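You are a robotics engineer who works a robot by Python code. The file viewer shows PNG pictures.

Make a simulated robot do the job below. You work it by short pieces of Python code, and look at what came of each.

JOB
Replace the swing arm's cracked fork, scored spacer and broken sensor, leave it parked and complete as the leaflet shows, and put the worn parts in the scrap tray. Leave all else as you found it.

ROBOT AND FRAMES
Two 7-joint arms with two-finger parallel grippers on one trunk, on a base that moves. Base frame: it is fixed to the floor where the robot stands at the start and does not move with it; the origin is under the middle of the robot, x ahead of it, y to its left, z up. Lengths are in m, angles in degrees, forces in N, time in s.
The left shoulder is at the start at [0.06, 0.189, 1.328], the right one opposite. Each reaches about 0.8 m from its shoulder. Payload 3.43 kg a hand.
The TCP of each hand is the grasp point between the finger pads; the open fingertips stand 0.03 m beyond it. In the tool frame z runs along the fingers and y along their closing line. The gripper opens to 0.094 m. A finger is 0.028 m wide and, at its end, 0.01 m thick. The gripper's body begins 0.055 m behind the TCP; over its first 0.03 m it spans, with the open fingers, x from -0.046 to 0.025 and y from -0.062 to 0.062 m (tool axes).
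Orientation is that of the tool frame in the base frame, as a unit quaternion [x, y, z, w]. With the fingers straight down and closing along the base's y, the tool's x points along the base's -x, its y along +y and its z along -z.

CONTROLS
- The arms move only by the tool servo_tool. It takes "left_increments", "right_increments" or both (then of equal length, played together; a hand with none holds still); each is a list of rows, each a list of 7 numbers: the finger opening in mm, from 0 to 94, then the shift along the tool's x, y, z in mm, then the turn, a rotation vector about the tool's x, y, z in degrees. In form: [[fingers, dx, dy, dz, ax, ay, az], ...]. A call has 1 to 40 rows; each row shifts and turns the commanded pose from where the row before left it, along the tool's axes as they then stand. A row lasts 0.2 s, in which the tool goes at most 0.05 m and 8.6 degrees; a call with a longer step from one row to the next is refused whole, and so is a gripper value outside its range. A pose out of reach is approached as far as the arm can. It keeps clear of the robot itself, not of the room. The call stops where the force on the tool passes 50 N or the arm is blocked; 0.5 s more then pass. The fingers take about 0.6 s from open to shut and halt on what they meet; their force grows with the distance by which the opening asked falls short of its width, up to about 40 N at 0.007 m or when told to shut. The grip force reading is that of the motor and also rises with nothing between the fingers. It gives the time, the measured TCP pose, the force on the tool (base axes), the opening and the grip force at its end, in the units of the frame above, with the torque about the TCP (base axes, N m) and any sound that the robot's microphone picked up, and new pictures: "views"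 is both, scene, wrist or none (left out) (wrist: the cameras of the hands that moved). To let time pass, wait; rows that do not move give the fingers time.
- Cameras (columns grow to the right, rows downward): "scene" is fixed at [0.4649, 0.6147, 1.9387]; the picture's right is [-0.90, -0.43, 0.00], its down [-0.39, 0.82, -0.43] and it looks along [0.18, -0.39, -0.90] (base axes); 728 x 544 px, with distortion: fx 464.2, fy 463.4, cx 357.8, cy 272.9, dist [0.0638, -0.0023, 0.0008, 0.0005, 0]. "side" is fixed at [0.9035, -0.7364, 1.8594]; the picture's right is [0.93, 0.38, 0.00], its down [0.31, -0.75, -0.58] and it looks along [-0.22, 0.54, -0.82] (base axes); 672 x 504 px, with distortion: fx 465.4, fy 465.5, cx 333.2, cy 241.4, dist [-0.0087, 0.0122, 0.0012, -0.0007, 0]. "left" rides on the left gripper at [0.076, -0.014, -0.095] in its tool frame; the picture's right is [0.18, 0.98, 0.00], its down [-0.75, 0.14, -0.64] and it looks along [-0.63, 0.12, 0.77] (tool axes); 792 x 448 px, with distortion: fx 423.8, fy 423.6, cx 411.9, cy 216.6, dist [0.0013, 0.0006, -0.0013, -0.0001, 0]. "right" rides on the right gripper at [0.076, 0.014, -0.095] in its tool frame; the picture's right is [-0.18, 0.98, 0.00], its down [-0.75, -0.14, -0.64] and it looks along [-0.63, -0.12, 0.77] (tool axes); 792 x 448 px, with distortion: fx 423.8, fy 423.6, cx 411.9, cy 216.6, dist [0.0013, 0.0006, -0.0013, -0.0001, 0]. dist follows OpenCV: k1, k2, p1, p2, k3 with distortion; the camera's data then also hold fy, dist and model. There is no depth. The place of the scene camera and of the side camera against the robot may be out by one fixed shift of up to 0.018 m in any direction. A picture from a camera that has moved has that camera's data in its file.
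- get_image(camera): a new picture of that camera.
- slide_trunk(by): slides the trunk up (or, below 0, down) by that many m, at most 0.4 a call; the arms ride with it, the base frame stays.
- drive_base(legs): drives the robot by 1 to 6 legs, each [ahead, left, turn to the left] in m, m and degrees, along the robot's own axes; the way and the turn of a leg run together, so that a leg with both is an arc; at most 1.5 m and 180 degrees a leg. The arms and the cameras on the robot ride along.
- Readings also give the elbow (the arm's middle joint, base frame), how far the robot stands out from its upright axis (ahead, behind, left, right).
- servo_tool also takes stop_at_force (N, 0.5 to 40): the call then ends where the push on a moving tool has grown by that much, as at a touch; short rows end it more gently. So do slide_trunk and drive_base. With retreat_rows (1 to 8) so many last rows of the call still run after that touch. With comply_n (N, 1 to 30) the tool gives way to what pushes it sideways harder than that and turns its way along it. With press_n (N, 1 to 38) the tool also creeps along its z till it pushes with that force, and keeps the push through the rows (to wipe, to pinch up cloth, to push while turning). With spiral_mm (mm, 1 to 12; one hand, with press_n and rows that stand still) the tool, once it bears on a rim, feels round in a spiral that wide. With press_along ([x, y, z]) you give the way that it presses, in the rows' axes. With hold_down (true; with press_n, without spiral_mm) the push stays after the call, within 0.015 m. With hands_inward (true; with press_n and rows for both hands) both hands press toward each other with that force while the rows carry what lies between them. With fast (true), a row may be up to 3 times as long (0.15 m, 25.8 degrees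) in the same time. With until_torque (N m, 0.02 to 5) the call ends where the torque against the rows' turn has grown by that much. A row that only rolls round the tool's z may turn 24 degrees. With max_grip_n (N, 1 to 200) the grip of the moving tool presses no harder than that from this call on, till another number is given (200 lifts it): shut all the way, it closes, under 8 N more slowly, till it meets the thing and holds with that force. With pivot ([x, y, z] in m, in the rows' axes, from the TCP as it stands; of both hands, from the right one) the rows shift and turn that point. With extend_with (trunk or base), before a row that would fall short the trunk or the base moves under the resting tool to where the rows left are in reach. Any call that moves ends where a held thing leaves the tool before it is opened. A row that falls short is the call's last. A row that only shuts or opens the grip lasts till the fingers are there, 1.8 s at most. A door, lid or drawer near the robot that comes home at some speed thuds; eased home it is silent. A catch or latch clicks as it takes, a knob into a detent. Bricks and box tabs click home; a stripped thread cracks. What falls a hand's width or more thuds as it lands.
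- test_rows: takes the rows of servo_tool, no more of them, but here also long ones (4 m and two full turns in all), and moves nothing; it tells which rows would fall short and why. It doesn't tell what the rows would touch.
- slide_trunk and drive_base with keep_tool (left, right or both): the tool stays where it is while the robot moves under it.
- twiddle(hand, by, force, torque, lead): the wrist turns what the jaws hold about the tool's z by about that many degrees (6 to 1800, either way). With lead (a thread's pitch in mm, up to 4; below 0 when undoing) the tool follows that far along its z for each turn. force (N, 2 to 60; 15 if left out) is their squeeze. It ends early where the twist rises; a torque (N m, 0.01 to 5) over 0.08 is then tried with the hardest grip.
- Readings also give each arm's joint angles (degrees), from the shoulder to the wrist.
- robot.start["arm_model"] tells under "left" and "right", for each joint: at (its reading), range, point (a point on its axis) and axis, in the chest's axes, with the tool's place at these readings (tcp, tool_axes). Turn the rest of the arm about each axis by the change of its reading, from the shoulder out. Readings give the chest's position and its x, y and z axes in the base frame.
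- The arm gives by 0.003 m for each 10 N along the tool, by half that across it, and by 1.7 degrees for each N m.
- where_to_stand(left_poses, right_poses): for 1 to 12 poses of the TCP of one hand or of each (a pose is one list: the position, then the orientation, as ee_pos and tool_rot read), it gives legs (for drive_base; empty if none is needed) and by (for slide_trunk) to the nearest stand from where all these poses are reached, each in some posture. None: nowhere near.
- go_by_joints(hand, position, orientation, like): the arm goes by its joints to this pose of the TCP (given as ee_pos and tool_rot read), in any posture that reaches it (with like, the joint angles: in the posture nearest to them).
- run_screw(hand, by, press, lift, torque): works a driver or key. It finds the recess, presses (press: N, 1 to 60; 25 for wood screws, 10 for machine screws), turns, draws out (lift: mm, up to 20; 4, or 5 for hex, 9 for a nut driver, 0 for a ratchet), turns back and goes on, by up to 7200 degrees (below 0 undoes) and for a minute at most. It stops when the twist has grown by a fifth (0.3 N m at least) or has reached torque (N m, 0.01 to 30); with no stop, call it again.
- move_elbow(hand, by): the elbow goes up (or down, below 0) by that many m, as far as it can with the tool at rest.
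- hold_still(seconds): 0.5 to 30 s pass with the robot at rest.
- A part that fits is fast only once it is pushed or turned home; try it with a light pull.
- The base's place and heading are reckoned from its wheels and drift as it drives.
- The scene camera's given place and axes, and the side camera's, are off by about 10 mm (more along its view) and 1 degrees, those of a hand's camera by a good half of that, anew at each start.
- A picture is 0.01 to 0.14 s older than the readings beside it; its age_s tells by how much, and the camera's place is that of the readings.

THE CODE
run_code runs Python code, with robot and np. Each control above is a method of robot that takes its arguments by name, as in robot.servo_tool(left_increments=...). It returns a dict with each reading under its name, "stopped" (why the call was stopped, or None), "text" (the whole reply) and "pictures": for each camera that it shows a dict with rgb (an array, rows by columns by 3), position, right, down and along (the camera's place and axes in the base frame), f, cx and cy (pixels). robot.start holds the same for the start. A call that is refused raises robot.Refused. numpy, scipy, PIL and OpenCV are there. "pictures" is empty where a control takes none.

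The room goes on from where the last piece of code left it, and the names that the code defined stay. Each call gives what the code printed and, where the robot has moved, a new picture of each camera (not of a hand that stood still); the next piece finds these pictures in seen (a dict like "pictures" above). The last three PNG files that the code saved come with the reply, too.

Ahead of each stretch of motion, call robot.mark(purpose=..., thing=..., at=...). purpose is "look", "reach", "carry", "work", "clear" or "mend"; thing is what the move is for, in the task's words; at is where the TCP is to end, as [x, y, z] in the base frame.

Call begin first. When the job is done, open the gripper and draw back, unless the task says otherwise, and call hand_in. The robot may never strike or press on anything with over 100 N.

Request:
begin()

```text
The code runs in /workdir/runs/start0.
time: 0.0
left_ee_pos: [0.4017, 0.1022, 1.1654]
left_tool_rot: [0.0, 1.0, 0.0, -0.001]
left_force: [0.1, 0.1, -0.8]
left_wrist_torque: [-0.02, -0.01, -0.02]
left_grip_width: 0.094
left_grip_force: 0.2
left_joint angles: [-14.4, 18.2, 20.6, 108.6, 0.0, 32.5, 14.4]
left_elbow: [0.2331, 0.1433, 1.5815]
right_ee_pos: [0.3431, -0.2312, 1.2056]
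right_tool_rot: [0.0, 1.0, 0.001, 0.0]
right_force: [0.3, -0.3, 0.1]
right_wrist_torque: [-0.01, 0.0, 0.04]
right_grip_width: 0.0939
right_grip_force: 0.2
right_joint angles: [8.5, 3.6, 20.2, 122.4, 0.1, 33.7, -8.6]
right_elbow: [0.1637, -0.206, 1.6179]
trunk travel left (down, up): [-0.9, 0.09]
robot x, y, heading: [0.0024, -0.0021, 0.0]
stands out: [0.451, 0.23, 0.268, 0.293]
chest position: [0.0016, -0.0013, 1.3275]
chest axes: [[1.0, 0.0, -0.0012], [0.0, 1.0, 0.0004], [0.0012, -0.0004, 1.0]]
at 0 s; pictures: scene, right, left, side
```

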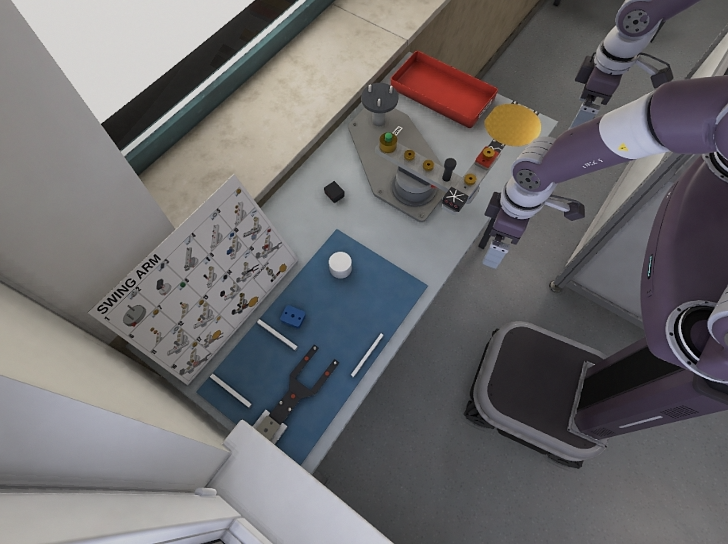

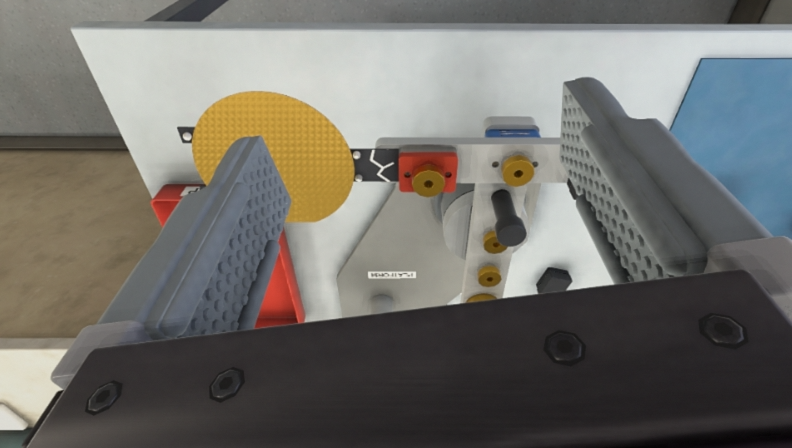

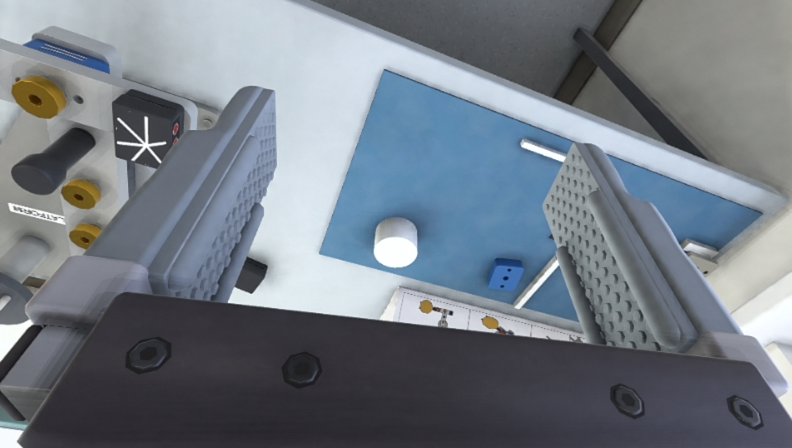

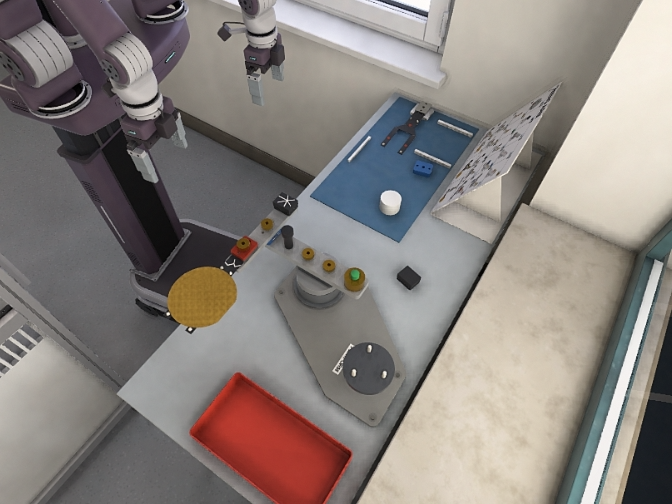

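```python
import numpy as np, cv2
from PIL import Image
print(robot.start.keys())
P=robot.start['pictures']
for k,v in P.items():
    print(k,{a:(b if a!='rgb' else b.shape) for a,b in v.items()})
def crop(im,x0,y0,x1,y1,s,name):
    c=im[y0:y1,x0:x1]
    c=cv2.resize(c,None,fx=s,fy=s,interpolation=cv2.INTER_CUBIC)
    Image.fromarray(c).save(name)
crop(P['scene']['rgb'],80,160,320,400,5,'a.png')
crop(P['scene']['rgb'],330,40,560,240,5,'b.png')
crop(P['side']['rgb'],150,170,430,440,4,'c.png')
print(robot.start['arm_model'])
print(robot.start['text'])
```

```text
dict_keys(['stopped', 'text', 'time', 'left_ee_pos', 'left_tool_rot', 'left_force', 'left_wrist_torque', 'left_grip_width', 'left_grip_force', 'left_joint angles', 'left_elbow', 'right_ee_pos', 'right_tool_rot', 'right_force', 'right_wrist_torque', 'right_grip_width', 'right_grip_force', 'right_joint angles', 'right_elbow', 'trunk travel left (down, up)', 'robot x, y, heading', 'stands out', 'chest position', 'chest axes', 'pictures', 'arm_model'])
scene {'position': array([0.4649, 0.6147, 1.9387]), 'right': array([-0.9029, -0.43  ,  0.    ]), 'down': array([-0.3884,  0.8155, -0.4291]), 'along': array([ 0.1845, -0.3874, -0.9033]), 'f': 464.2, 'cx': 357.8, 'cy': 272.9, 'fy': 463.4, 'dist': array([ 0.0638, -0.0023,  0.0008,  0.0005,  0.    ]), 'model': 'radial', 'age_s': 0.136, 'rgb': (544, 728, 3)}
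right {'position': array([ 0.2681, -0.2162,  1.3017]), 'right': array([0.1839, 0.983 , 0.0013]), 'down': array([ 0.7532, -0.1417,  0.6424]), 'along': array([ 0.6316, -0.1172, -0.7664]), 'f': 423.8, 'cx': 411.9, 'cy': 216.6, 'fy': 423.6, 'dist': array([ 0.0013,  0.0006, -0.0013, -0.0001,  0.    ]), 'model': 'radial', 'age_s': 0.122, 'rgb': (448, 792, 3)}
left {'position': array([0.3253, 0.087 , 1.2605]), 'right': array([-1.840e-01,  9.829e-01,  9.000e-04]), 'down': array([0.7542, 0.1406, 0.6415]), 'along': array([ 0.6304,  0.1187, -0.7671]), 'f': 423.8, 'cx': 411.9, 'cy': 216.6, 'fy': 423.6, 'dist': array([ 0.0013,  0.0006, -0.0013, -0.0001,  0.    ]), 'model': 'radial', 'age_s': 0.109, 'rgb': (448, 792, 3)}
side {'position': array([ 0.9035, -0.7364,  1.8594]), 'right': array([0.925 , 0.3799, 0.    ]), 'down': array([ 0.3099, -0.7546, -0.5784]), 'along': array([-0.2197,  0.535 , -0.8158]), 'f': 465.4, 'cx': 333.2, 'cy': 241.4, 'fy': 465.5, 'dist': array([-0.0087,  0.0122,  0.0012, -0.0007,  0.    ]), 'model': 'radial', 'age_s': 0.128, 'rgb': (504, 672, 3)}
{'left': {'at': [-14.41, 18.25, 20.57, 108.64, -0.01, 32.52, 14.42], 'range': [[-129.0, 129.0], [-18.0, 155.0], [-26.0, 95.0], [2.0, 147.0], [-164.0, 164.0], [-115.0, 55.0], [-172.0, 172.0]], 'point': [[0.0585, 0.1893, -0.0996], [0.0584, 0.1893, 0.0004], [0.1063, 0.177, 0.1512], [0.2288, 0.1455, 0.2534], [0.3022, 0.1267, 0.1991], [0.3982, 0.102, 0.0442], [0.3984, 0.102, -0.0258]], 'axis': [[-0.0012, 0.0004, 1.0], [0.2489, 0.9685, 0.0], [0.2489, 0.9685, 0.0], [0.2489, 0.9685, 0.0], [-0.522, 0.1342, 0.8423], [0.249, 0.9685, 0.0001], [-0.0016, 0.0003, 1.0]], 'slides': [False, False, False, False, False, False, False], 'tcp': [0.3986, 0.1019, -0.1608], 'tool_axes': [[-1.0, 0.0001, -0.0016], [0.0001, 1.0, -0.0003], [0.0016,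 -0.0003, -1.0]]}, 'right': {'at': [8.48, 3.58, 20.23, 122.43, 0.07, 33.72, -8.57], 'range': [[-129.0, 129.0], [-18.0, 155.0], [-26.0, 95.0], [2.0, 147.0], [-164.0, 164.0], [-115.0, 55.0], [-172.0, 172.0]], 'point': [[0.0585, -0.1884, -0.0995], [0.0584, -0.1884, 0.0005], [0.068, -0.1898, 0.159], [0.1626, -0.2038, 0.2904], [0.2388, -0.2152, 0.2378], [0.34, -0.2303, 0.085], [0.3402, -0.2303, 0.015]], 'axis': [[0.0012, -0.0004, -1.0], [0.1475, 0.9891, -0.0002], [0.1475, 0.9891, -0.0002], [0.1475, 0.9891, -0.0002], [0.5506, -0.0822, -0.8307], [0.1485, 0.9889, 0.0005], [0.0018, 0.0003, -1.0]], 'slides': [False, False, False, False, False, False, False], 'tcp': [0.3404, -0.2303, -0.12], 'tool_axes': [[-1.0, -0.0005, -0.0018], [-0.0005, 1.0, 0.0003], [0.0018, 0.0003, -1.0]]}}
time: 0.0
left_ee_pos: [0.4017, 0.1022, 1.1654]
left_tool_rot: [0.0, 1.0, 0.0, -0.001]
left_force: [0.1, 0.1, -0.8]
left_wrist_torque: [-0.02, -0.01, -0.02]
left_grip_width: 0.094
left_grip_force: 0.2
left_joint angles: [-14.4, 18.2, 20.6, 108.6, 0.0, 32.5, 14.4]
left_elbow: [0.2331, 0.1433, 1.5815]
right_ee_pos: [0.3431, -0.2312, 1.2056]
right_tool_rot: [0.0, 1.0, 0.001, 0.0]
right_force: [0.3, -0.3, 0.1]
right_wrist_torque: [-0.01, 0.0, 0.04]
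right_grip_width: 0.0939
right_grip_force: 0.2
right_joint angles: [8.5, 3.6, 20.2, 122.4, 0.1, 33.7, -8.6]
right_elbow: [0.1637, -0.206, 1.6179]
trunk travel left (down, up): [-0.9, 0.09]
robot x, y, heading: [0.0024, -0.0021, 0.0]
stands out: [0.451, 0.23, 0.268, 0.293]
chest position: [0.0016, -0.0013, 1.3275]
chest axes: [[1.0, 0.0, -0.0012], [0.0, 1.0, 0.0004], [0.0012, -0.0004, 1.0]]
at 0 s; pictures: a.png, b.png, c.png
```

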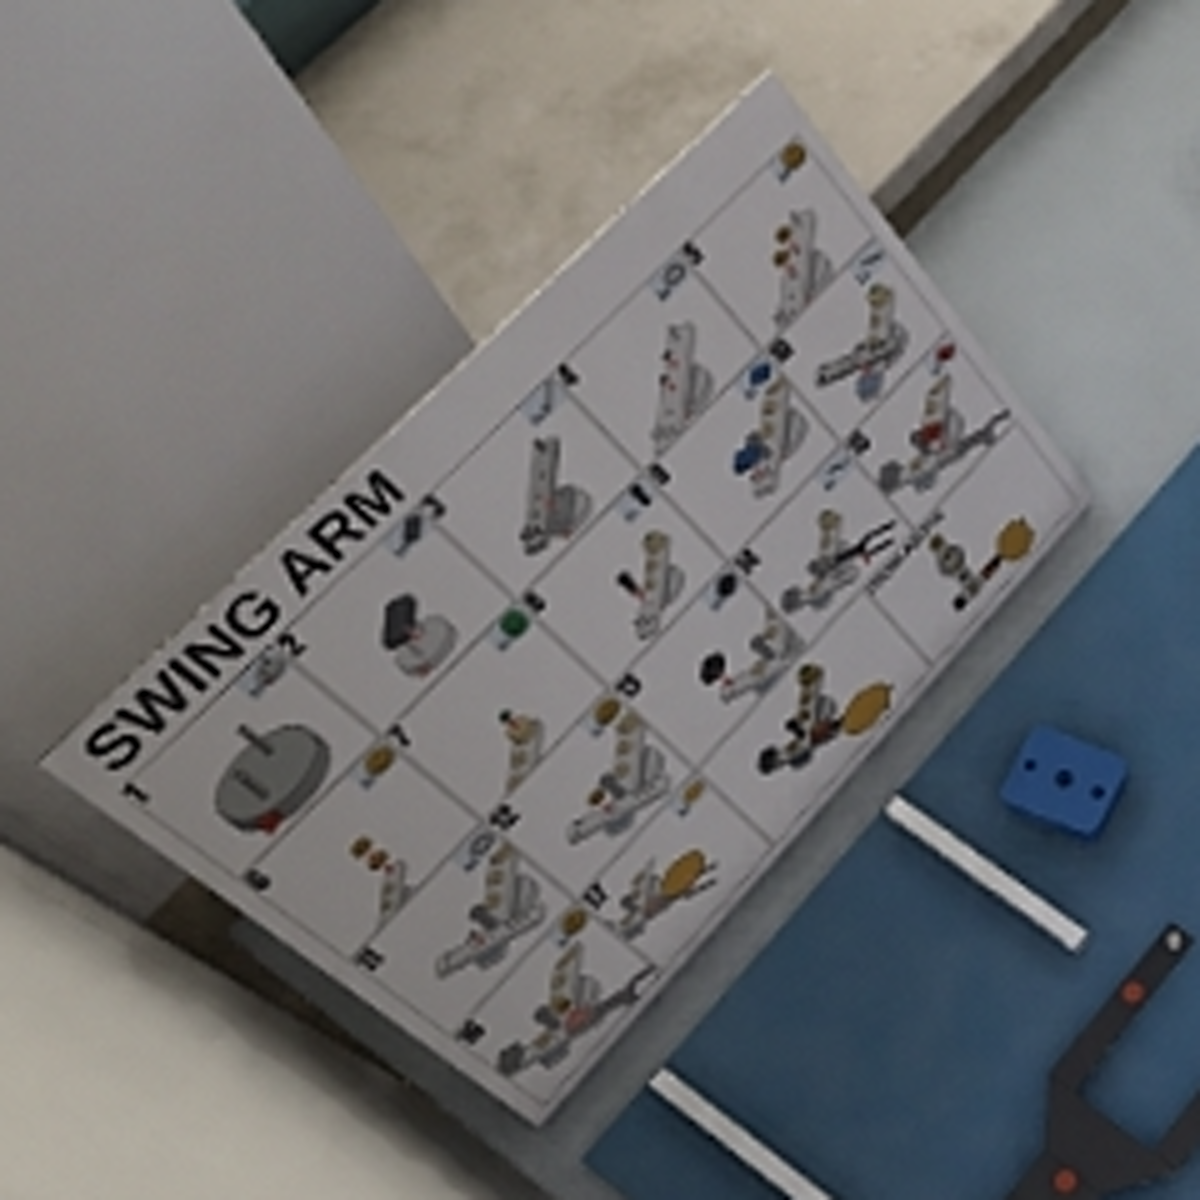

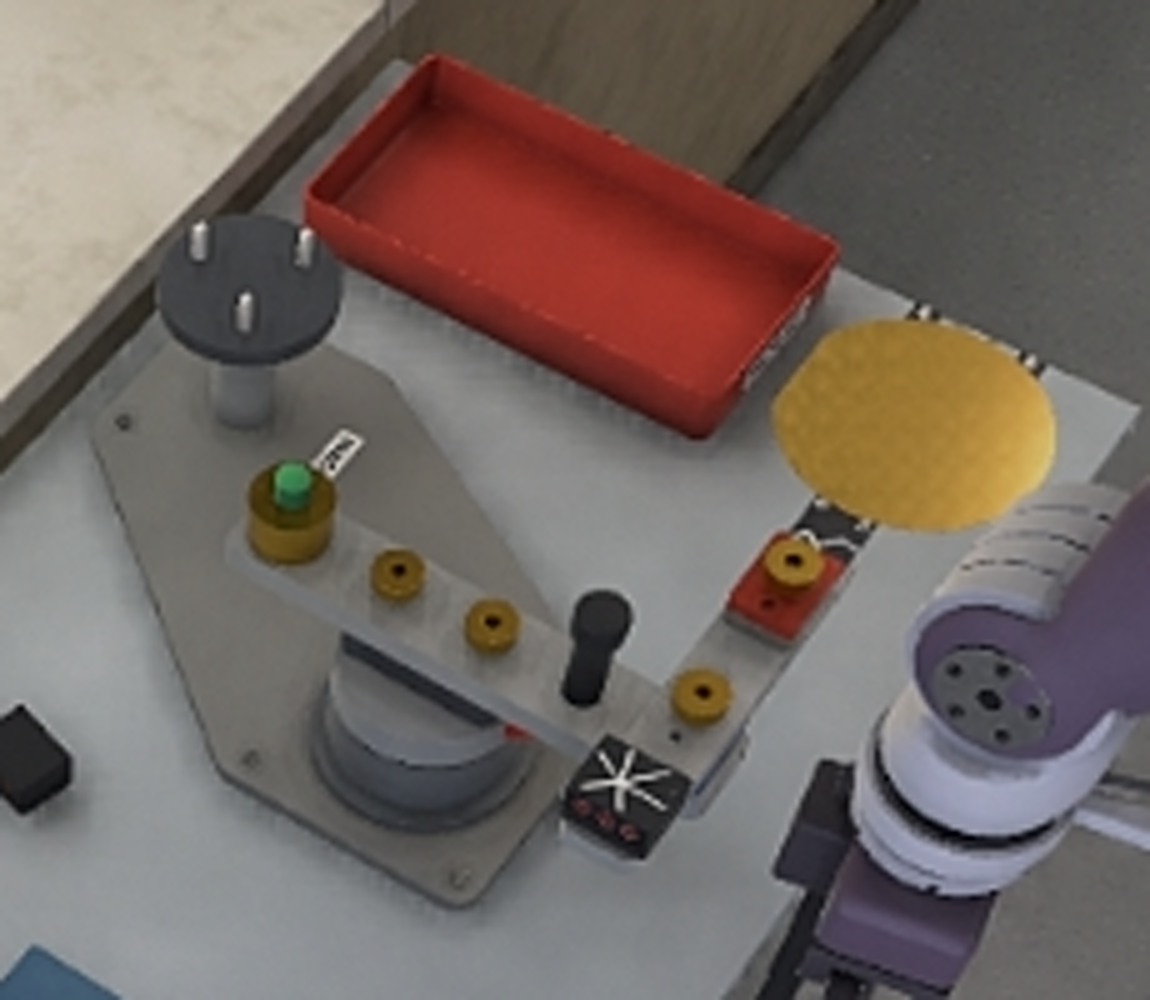

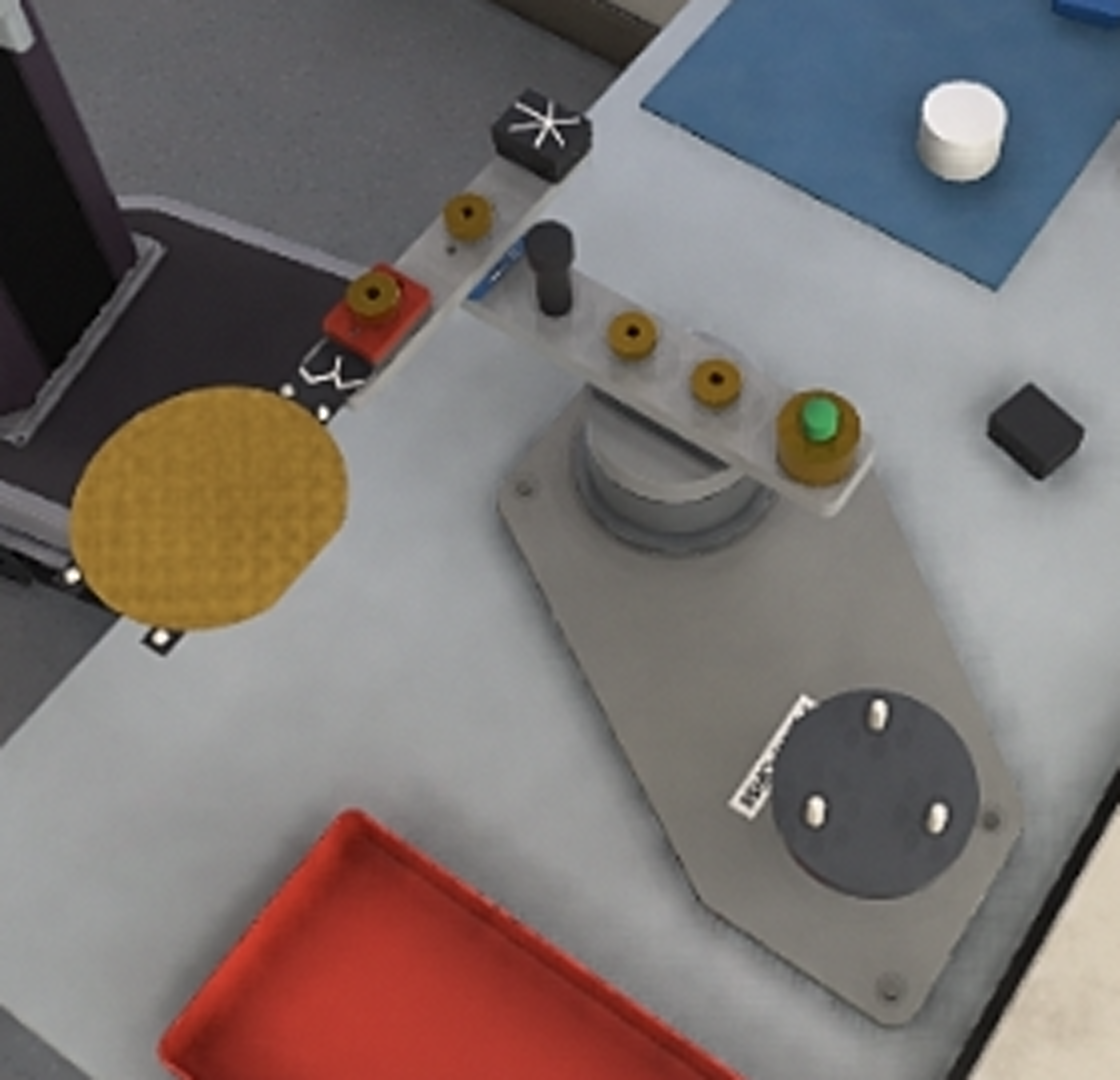

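```python
crop(P['scene']['rgb'],190,220,440,480,4,'a.png')
crop(P['right']['rgb'],160,70,600,330,3,'b.png')
crop(P['left']['rgb'],0,10,260,330,4,'c.png')
```

```text
at 0 s; pictures: a.png, b.png, c.png
```

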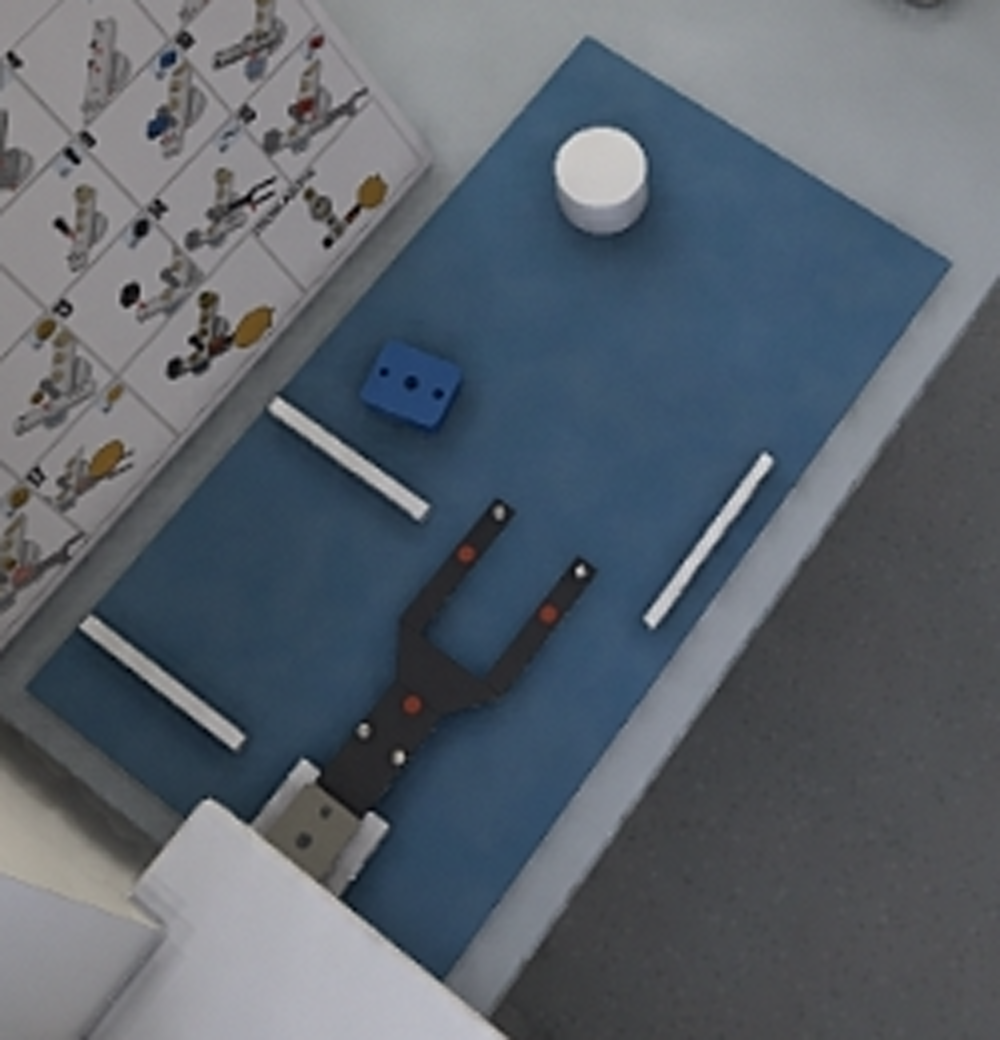

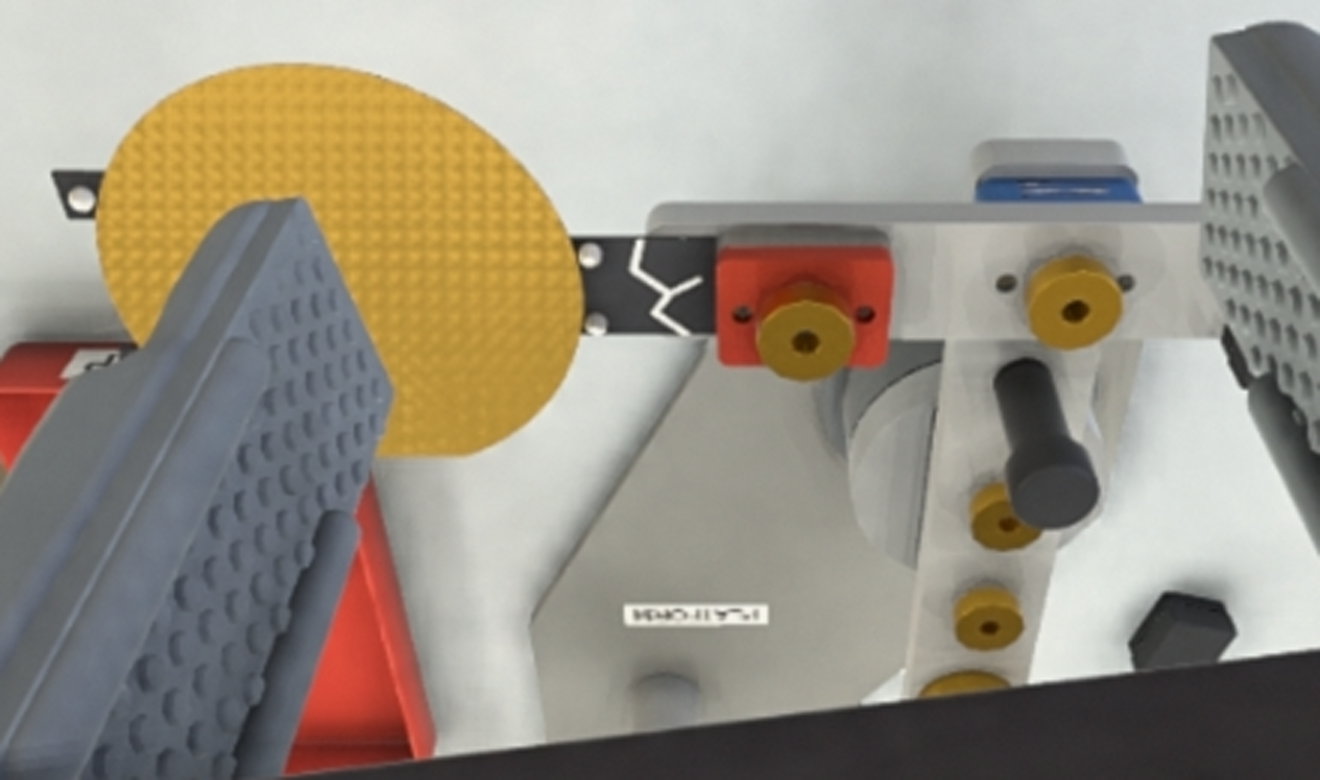

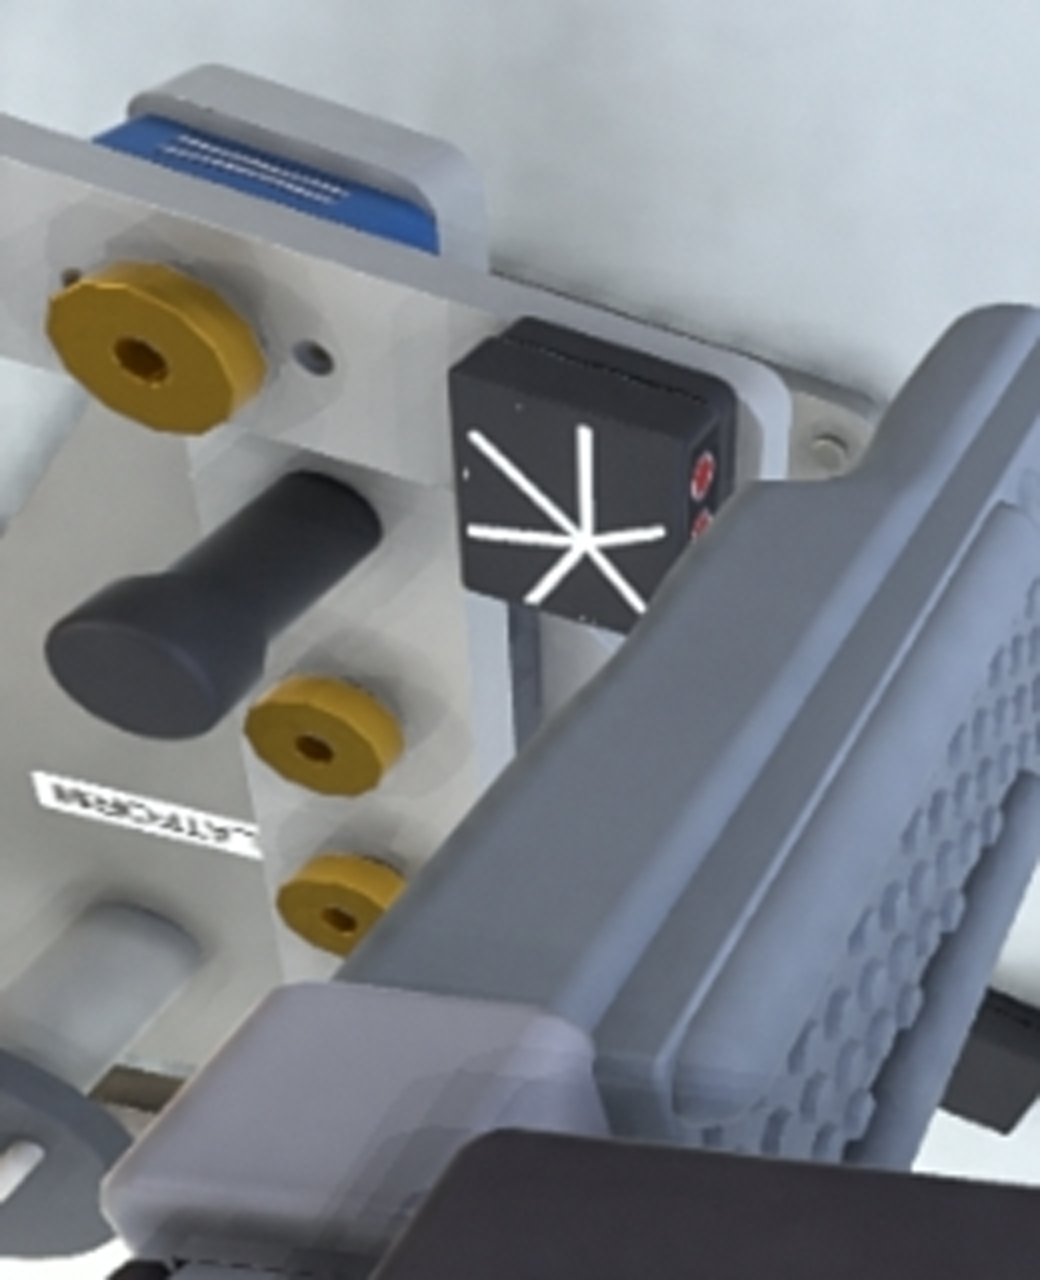

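```python
crop(P['side']['rgb'],300,70,570,300,5,'a.png')
crop(P['left']['rgb'],360,120,792,360,3,'b.png')
```

```text
at 0 s; pictures: a.png, b.png
```

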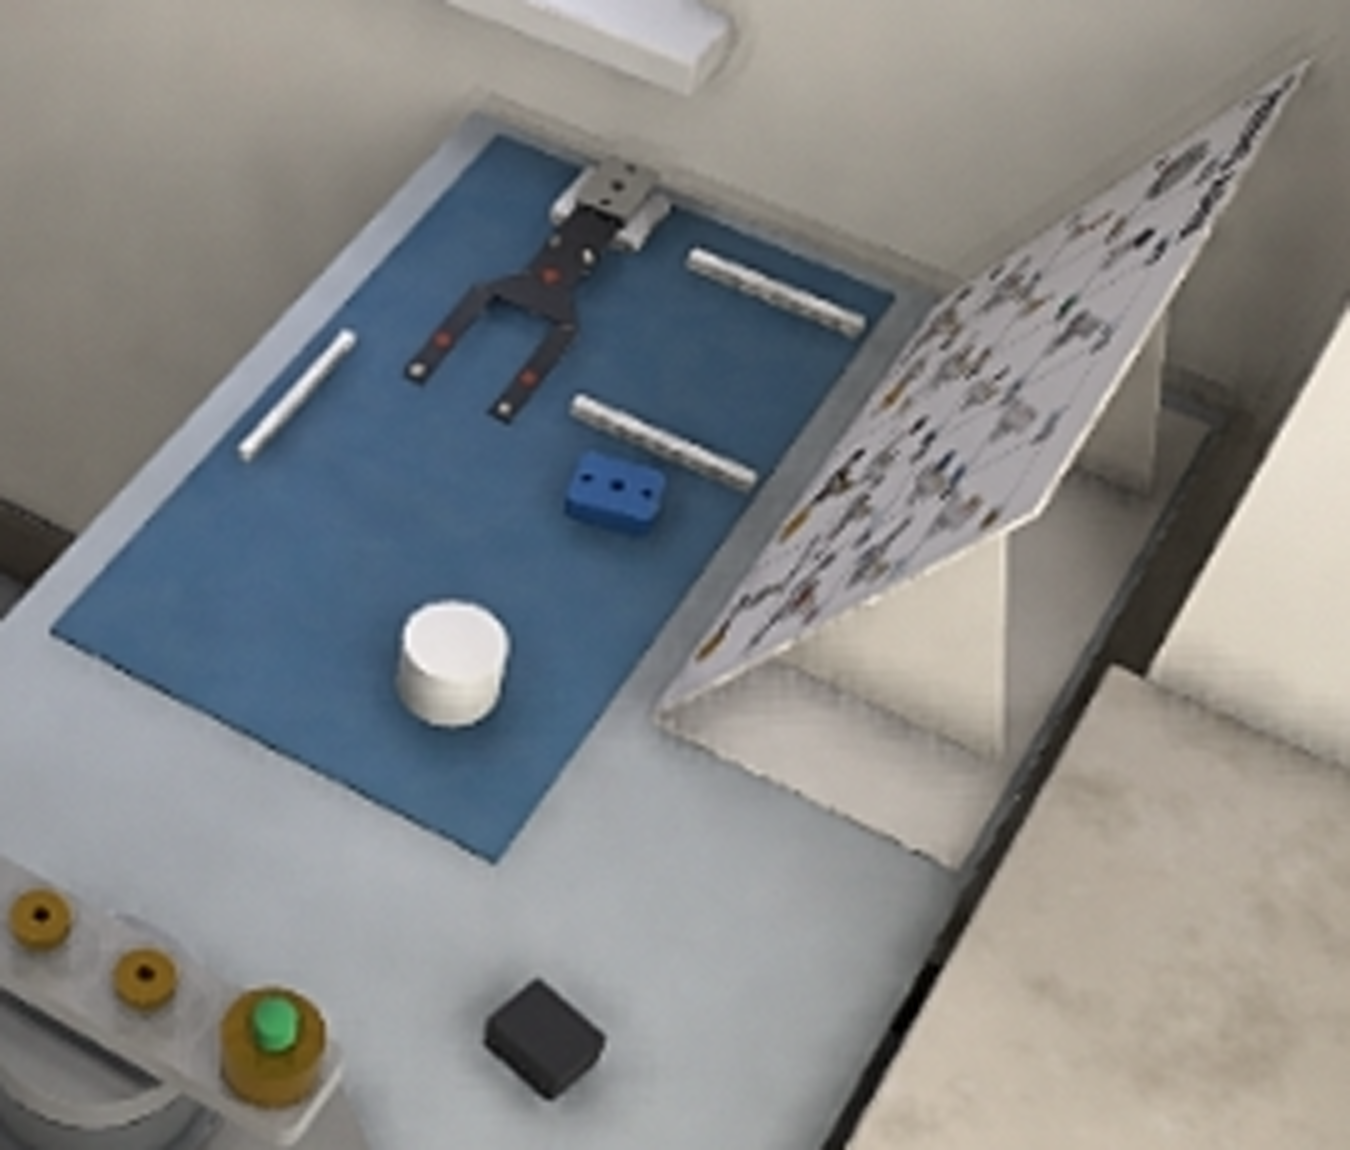

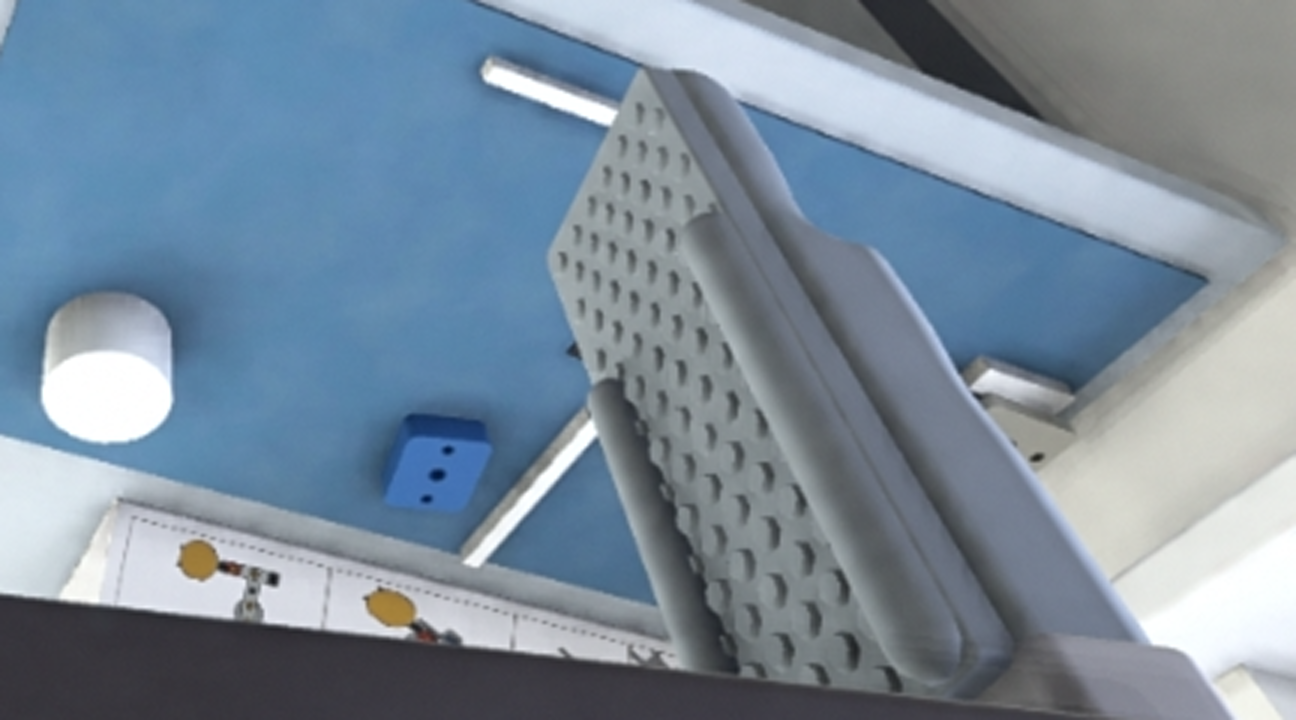

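```python
from scipy.spatial.transform import Rotation as Rot
from scipy.optimize import least_squares
np.set_printoptions(precision=4,suppress=True,linewidth=160)
def Kof(c): return np.array([[c['f'],0,c['cx']],[0,c.get('fy',c['f']),c['cy']],[0,0,1.]])
def Rof(c):
    R=np.array([c['right'],c['down'],c['along']],float)
    u,s,vt=np.linalg.svd(R); return u@vt
def ray(c,uv):
    p=cv2.undistortPoints(np.array([[uv]],float),Kof(c),np.array(c['dist'],float))[0,0]
    d=Rof(c).T@np.array([p[0],p[1],1.]); return np.array(c['position'],float),d/np.linalg.norm(d)
def onz(c,uv,z):
    o,d=ray(c,uv); return o+d*(z-o[2])/d[2]
def proj(c,X):
    X=np.atleast_2d(np.array(X,float)); R=Rof(c)
    Xc=(X-np.array(c['position']))@R.T
    p,_=cv2.projectPoints(Xc,np.zeros(3),np.zeros(3),Kof(c),np.array(c['dist'],float))
    return p[:,0,:].squeeze()
def tri(obs):
    A=np.zeros((3,3));b=np.zeros(3)
    for c,uv in obs:
        o,d=ray(c,uv);M=np.eye(3)-np.outer(d,d);A+=M;b+=M@o
    X=np.linalg.solve(A,b)
    return X,[np.round(proj(c,X)-np.array(uv),1) for c,uv in obs]
sc,sd,L0,R0=P['scene'],P['side'],P['left'],P['right']
def fb(x,y): return (330+x/5-.4,40+y/5-.4)   # scene b crop
def fc(x,y): return (150+x/4-.375,170+y/4-.375) # side c crop
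def fm(x,y): return (190+x/4-.375,220+y/4-.375) # scene mat
def fs(x,y): return (300+x/5-.4,70+y/5-.4) # side mat
def fr(x,y): return (160+x/3-.33,70+y/3-.33)
def fl(x,y): return (x/4-.375,10+y/4-.375)
def fl2(x,y): return (360+x/3-.33,120+y/3-.33)
pts={
'nutFork':[(sc,fb(794,561)),(sd,fc(373,293)),(R0,fr(806,342))],
'nutCross':[(sc,fb(703,692)),(sd,fc(467,212)),(R0,fr(1075,310)),(L0,fl(141,361))],
'nutA':[(sc,fb(492,622)),(sd,fc(632,331)),(R0,fr(1008,524)),(L0,fl(314,747))],
'nutB':[(sc,fb(398,570)),(sd,fc(716,379)),(R0,fr(989,627)),(L0,fl(339,918))],
'knob':[(sc,fb(603,616)),(sd,fc(549,243)),(R0,fr(1056,492)),(L0,fl(135,677))],
'star':[(sc,fb(622,782)),(sd,fc(547,124)),(L0,fl(586,541))],
'green':[(sc,fb(293,478)),(sd,fc(820,413))],
'pin1':[(sc,fb(245,299)),(sd,fc(878,707))],
'pin2':[(sc,fb(305,234)),(sd,fc(816,804))],
'pin3':[(sc,fb(199,228)),(sd,fc(938,810))],
'white':[(sc,fm(601,167)),(sd,fs(456,643)),(L0,fl2(107,397))],
'spacer':[(sc,fm(411,383)),(sd,fs(617,485)),(L0,fl2(437,474))],
'mat1':[(sc,fm(587,36)),(sd,fs(496,862)),(L0,(319,254))],
'mat2':[(sc,fm(952,262)),(sd,fs(50,632)),(L0,(385,69))],
'mat3':[(sc,fm(27,687)),(sd,fs(895,295))],
'mat4':[(L0,fl2(1208,279)),(sd,fs(498,135))],
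'forkhole':[(sc,fm(304,840)),(sd,fs(617,186))],
'forkhole2':[(sc,fm(325,811)),(sd,fs(606,202))],
'ft1':[(sc,fm(499,512)),(sd,fs(505,408))],
'ft2':[(sc,fm(581,571)),(sd,fs(416,370))],
'fr0':[(sc,fm(412,705)),(sd,fs(549,275))],
'lf_tl':[(sc,(80+40/5,160+765/5)),(sd,fs(1311,59))],
'lf_tr':[(sc,(80+768/5,160+70/5)),(sd,fs(1035,517))],
'lf_br':[(sc,(80+1095/5,160+505/5)),(sd,fs(657,712)),(L0,fl2(118,498))],
'oldtip':[(sc,fb(1031,360)),(sd,fc(71,576)),(R0,fr(82,199))],
'oldtip2':[(sc,fb(926,312)),(sd,fc(161,637))],
'oldp1':[(sc,fb(862,524)),(sd,fc(287,391)),(R0,fr(590,255))],
'oldp2':[(sc,fb(822,503)),(sd,fc(323,412)),(R0,fr(596,323))],
}
for k,o in pts.items():
    X,r=tri(o); print(k,X,r)
```

```text
nutFork [ 0.4923 -0.2459  0.9916] [array([5. , 1.3]), array([5.2, 0.4]), array([-3.5,  4. ])]
nutCross [ 0.5071 -0.1613  0.9723] [array([4.5, 2.4]), array([5.2, 0.6]), array([-2. ,  1.5]), array([-8.3,  1.5])]
nutA [ 0.6249 -0.1832  0.9413] [array([4.5, 1.9]), array([5.6, 0.5]), array([-0.7, -0.1]), array([-5.4,  2.1])]
nutB [ 0.6839 -0.1945  0.9407] [array([4.4, 1.9]), array([5.7, 0.3]), array([-0.6, -0.4]), array([-4.7,  2. ])]
knob [ 0.5684 -0.1726  0.9878] [array([4.4, 2.1]), array([5.3, 0.2]), array([-2.4,  1.2]), array([-5.8,  1.4])]
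star [ 0.5252 -0.0866  0.9806] [array([4.2, 2.2]), array([5. , 0.5]), array([-9.5,  1. ])]
green [ 0.753  -0.2095  0.9687] [array([4.8, 0.5]), array([5.8, 0.2])]
pin1 [ 0.8405 -0.3462  0.9351] [array([5. , 0.6]), array([6.9, 0.2])]
pin2 [ 0.8294 -0.4074  0.9353] [array([5. , 0.5]), array([7.3, 0.3])]
pin3 [ 0.8877 -0.3859  0.9336] [array([5. , 0.8]), array([7.3, 0.2])]
white [0.7343 0.1367 0.8459] [array([3.6, 1.9]), array([ 3.6, -0.5]), array([-2.9,  0.6])]
spacer [0.7811 0.3159 0.8227] [array([3.7, 1.7]), array([ 2.9, -0.4]), array([-1.8,  0.8])]
mat1 [0.7993 0.0291 0.8045] [array([3.7, 1.7]), array([ 4.3, -0.5]), array([-2.5,  0. ])]
mat2 [0.5014 0.0844 0.8083] [array([3.7, 2.2]), array([ 3.4, -0.3]), array([-5.9,  1.4])]
mat3 [0.9017 0.5752 0.806 ] [array([3.2, 0.6]), array([ 2.2, -0.5])]
mat4 [0.5986 0.6245 0.8122] [array([-1.1, -0.7]), array([ 0.1, -0.4])]
forkhole [0.703  0.5809 0.8306] [array([3.4, 0.5]), array([ 2.3, -0.3])]
forkhole2 [0.7005 0.5624 0.8299] [array([3.3, 0.5]), array([ 2.3, -0.2])]
ft1 [0.695  0.3622 0.8138] [array([3.5, 0.6]), array([ 2.8, -0.1])]
ft2 [0.6318 0.3732 0.8141] [array([3.8, 0.5]), array([ 2.9, -0. ])]
fr0 [0.6853 0.4885 0.8198] [array([3.8, 0.6]), array([ 2.7, -0.2])]
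lf_tl [1.0778 0.5446 1.0616] [array([4.2, 1.2]), array([ 2.9, -1.1])]
lf_tr [1.0006 0.1322 1.0612] [array([4.6, 1.6]), array([ 4.7, -1. ])]
lf_br [0.8495 0.1638 0.8042] [array([2.7, 0.9]), array([ 2.5, -0. ]), array([-0.2,  0.6])]
oldtip [ 0.4214 -0.4545  0.9645] [array([5.2, 1.3]), array([6. , 1.2]), array([-3.7,  5.9])]
oldtip2 [ 0.4864 -0.4673  0.9688] [array([ 4.8, -0.9]), array([6.1, 1. ])]
oldp1 [ 0.4679 -0.3091  0.9641] [array([5.3, 1.4]), array([5.6, 0.7]), array([-3.4,  4.9])]
oldp2 [ 0.4926 -0.3137  0.9639] [array([4.8, 1.3]), array([5.2, 0.6]), array([-3. ,  4.2])]
at 0 s; pictures: none, as the robot has not moved
```

```python
AM=robot.start['arm_model']
def fk(hand,q,all_=False):
    m=AM[hand]; T=np.eye(4); pts=[]
    for i in range(7):
        a=np.array(m['axis'][i]);a=a/np.linalg.norm(a);p=np.array(m['point'][i])
        pts.append(T[:3,:3]@p+T[:3,3])
        R=Rot.from_rotvec(a*np.radians(q[i]-m['at'][i])).as_matrix()
        E=np.eye(4);E[:3,:3]=R;E[:3,3]=p-R@p
        T=T@E
    p=T[:3,:3]@np.array(m['tcp'])+T[:3,3]; R=T[:3,:3]@np.array(m['tool_axes']).T
    return (p,R,np.array(pts)) if all_ else (p,R)
def ik(hand,p,R,q0,chest=(0,0,1.3275),yaw=0,margin=2):
    Rc=Rot.from_euler('z',yaw,degrees=True).as_matrix()
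    pl=Rc.T@(np.array(p)-np.array(chest)); Rl=Rc.T@R
    lo,hi=np.array(AM[hand]['range']).T
    q0=np.clip(q0,lo+margin+.01,hi-margin-.01)
    def f(q):
        a,b=fk(hand,q)
        return np.r_[(a-pl)*1000,Rot.from_matrix(b@Rl.T).as_rotvec()*200,(q-q0)*0.003]
    s=least_squares(f,q0,bounds=(lo+margin,hi-margin),max_nfev=60)
    r=f(s.x); return s.x,np.linalg.norm(r[:3]),np.degrees(np.linalg.norm(r[3:6])/200)
for h in ['left','right']:
    p,R,pp=fk(h,AM[h]['at'],True); print(np.linalg.norm(np.diff(pp,axis=0),axis=1))
    print(fk(h,[0]*7,True))
print('sill',tri([(sc,(241,420)),(sd,(446,76))]))
print('sill2',tri([(sc,(223,443)),(sd,(441,51))]))
print('tray',tri([(sc,fb(700,440)),(sd,fc(352,812))]), tri([(sc,fb(838,248)),(sd,fc(160,1052))]),tri([(sc,fb(305,195)),(sd,(352,452))]))
print('newsens',tri([(sc,(334,190)),(sd,fc(1036,425))]))
print('tablecorner',tri([(sc,fb(1140,405)),(sd,(118,394)),(R0,(71,27))]))
print('base corner',tri([(sc,(511,321)),(sd,(205,316))]), onz(sc,(511,321),0.3),onz(sc,(474,400),0.3),onz(sc,(511,321),0.2),onz(sc,(474,400),0.2))
print('bars',[tri(o)[0] for o in [[(sc,fm(273,403)),(sd,fs(755,477))],[(sc,fm(425,513)),(sd,fs(575,402))],[(sc,fm(85,622)),(sd,fs(862,320))],[(sc,fm(241,742)),(sd,fs(692,255))],[(sc,fm(768,457)),(sd,fs(243,454))],[(sc,fm(650,623)),(sd,fs(350,336))]]])
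crop(sd['rgb'],0,0,672,504,2,'a.png')
crop(sc['rgb'],0,0,728,544,2,'b.png')
```

```text
[0.1    0.1587 0.1626 0.0932 0.1839 0.07  ]
(array([0.0574, 0.1896, 0.7935]), array([[ 1.    , -0.    , -0.0012],
       [ 0.    ,  1.    ,  0.0004],
       [ 0.0012, -0.0004,  1.    ]]), array([[ 0.0585,  0.1893, -0.0996],
       [ 0.0584,  0.1893,  0.0004],
       [ 0.0582,  0.1894,  0.1591],
       [ 0.0927,  0.1894,  0.318 ],
       [ 0.058 ,  0.1895,  0.4045],
       [ 0.0578,  0.1895,  0.5885],
       [ 0.0576,  0.1896,  0.6585]]))
[0.1    0.1588 0.1625 0.0933 0.1839 0.07  ]
(array([ 0.0574, -0.1881,  0.7936]), array([[ 1.    , -0.    , -0.001 ],
       [ 0.    ,  1.    ,  0.0005],
       [ 0.001 , -0.0005,  1.    ]]), array([[ 0.0585, -0.1884, -0.0995],
       [ 0.0584, -0.1884,  0.0005],
       [ 0.0582, -0.1883,  0.1593],
       [ 0.0926, -0.1882,  0.3181],
       [ 0.0578, -0.1882,  0.4047],
       [ 0.0577, -0.1881,  0.5886],
       [ 0.0575, -0.1881,  0.6586]]))
sill (array([0.7427, 0.593 , 0.953 ]), [array([-2.4, -0.4]), array([-1.5,  0.2])])
sill2 (array([0.7193, 0.6385, 1.0118]), [array([5.8, 0.9]), array([ 3.4, -0.7])])
tray (array([ 0.5795, -0.4725,  0.8226]), [array([ 5.9, -0.5]), array([7.8, 0.9])]) (array([ 0.5553, -0.6285,  0.8493]), [array([ 4.7, -0.8]), array([6.9, 0.7])]) (array([ 0.8781, -0.5337,  0.8413]), [array([4.7, 0.5]), array([7.5, 0.4])])
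newsens (array([ 0.8582, -0.0782,  0.8222]), [array([4.1, 0.8]), array([ 4.7, -0.1])])
tablecorner (array([ 0.3442, -0.6166,  0.8087]), [array([4.8, 1.4]), array([4.8, 0.9]), array([-0.9,  7.1])])
base corner (array([ 0.1762, -0.1848,  0.256 ]), [array([ 6.1, -0.1]), array([5.9, 0.9])]) [ 0.2037 -0.1537  0.3   ] [0.2321 0.1769 0.3   ] [ 0.1878 -0.2006  0.2   ] [0.2179 0.1501 0.2   ]
bars [array([0.8576, 0.3615, 0.8162]), array([0.7354, 0.3829, 0.8159]), array([0.8874, 0.5289, 0.8171]), array([0.7669, 0.5493, 0.8162]), array([0.5573, 0.2575, 0.8156]), array([0.5809, 0.3844, 0.816 ])]
at 0 s; pictures: a.png, b.png
```

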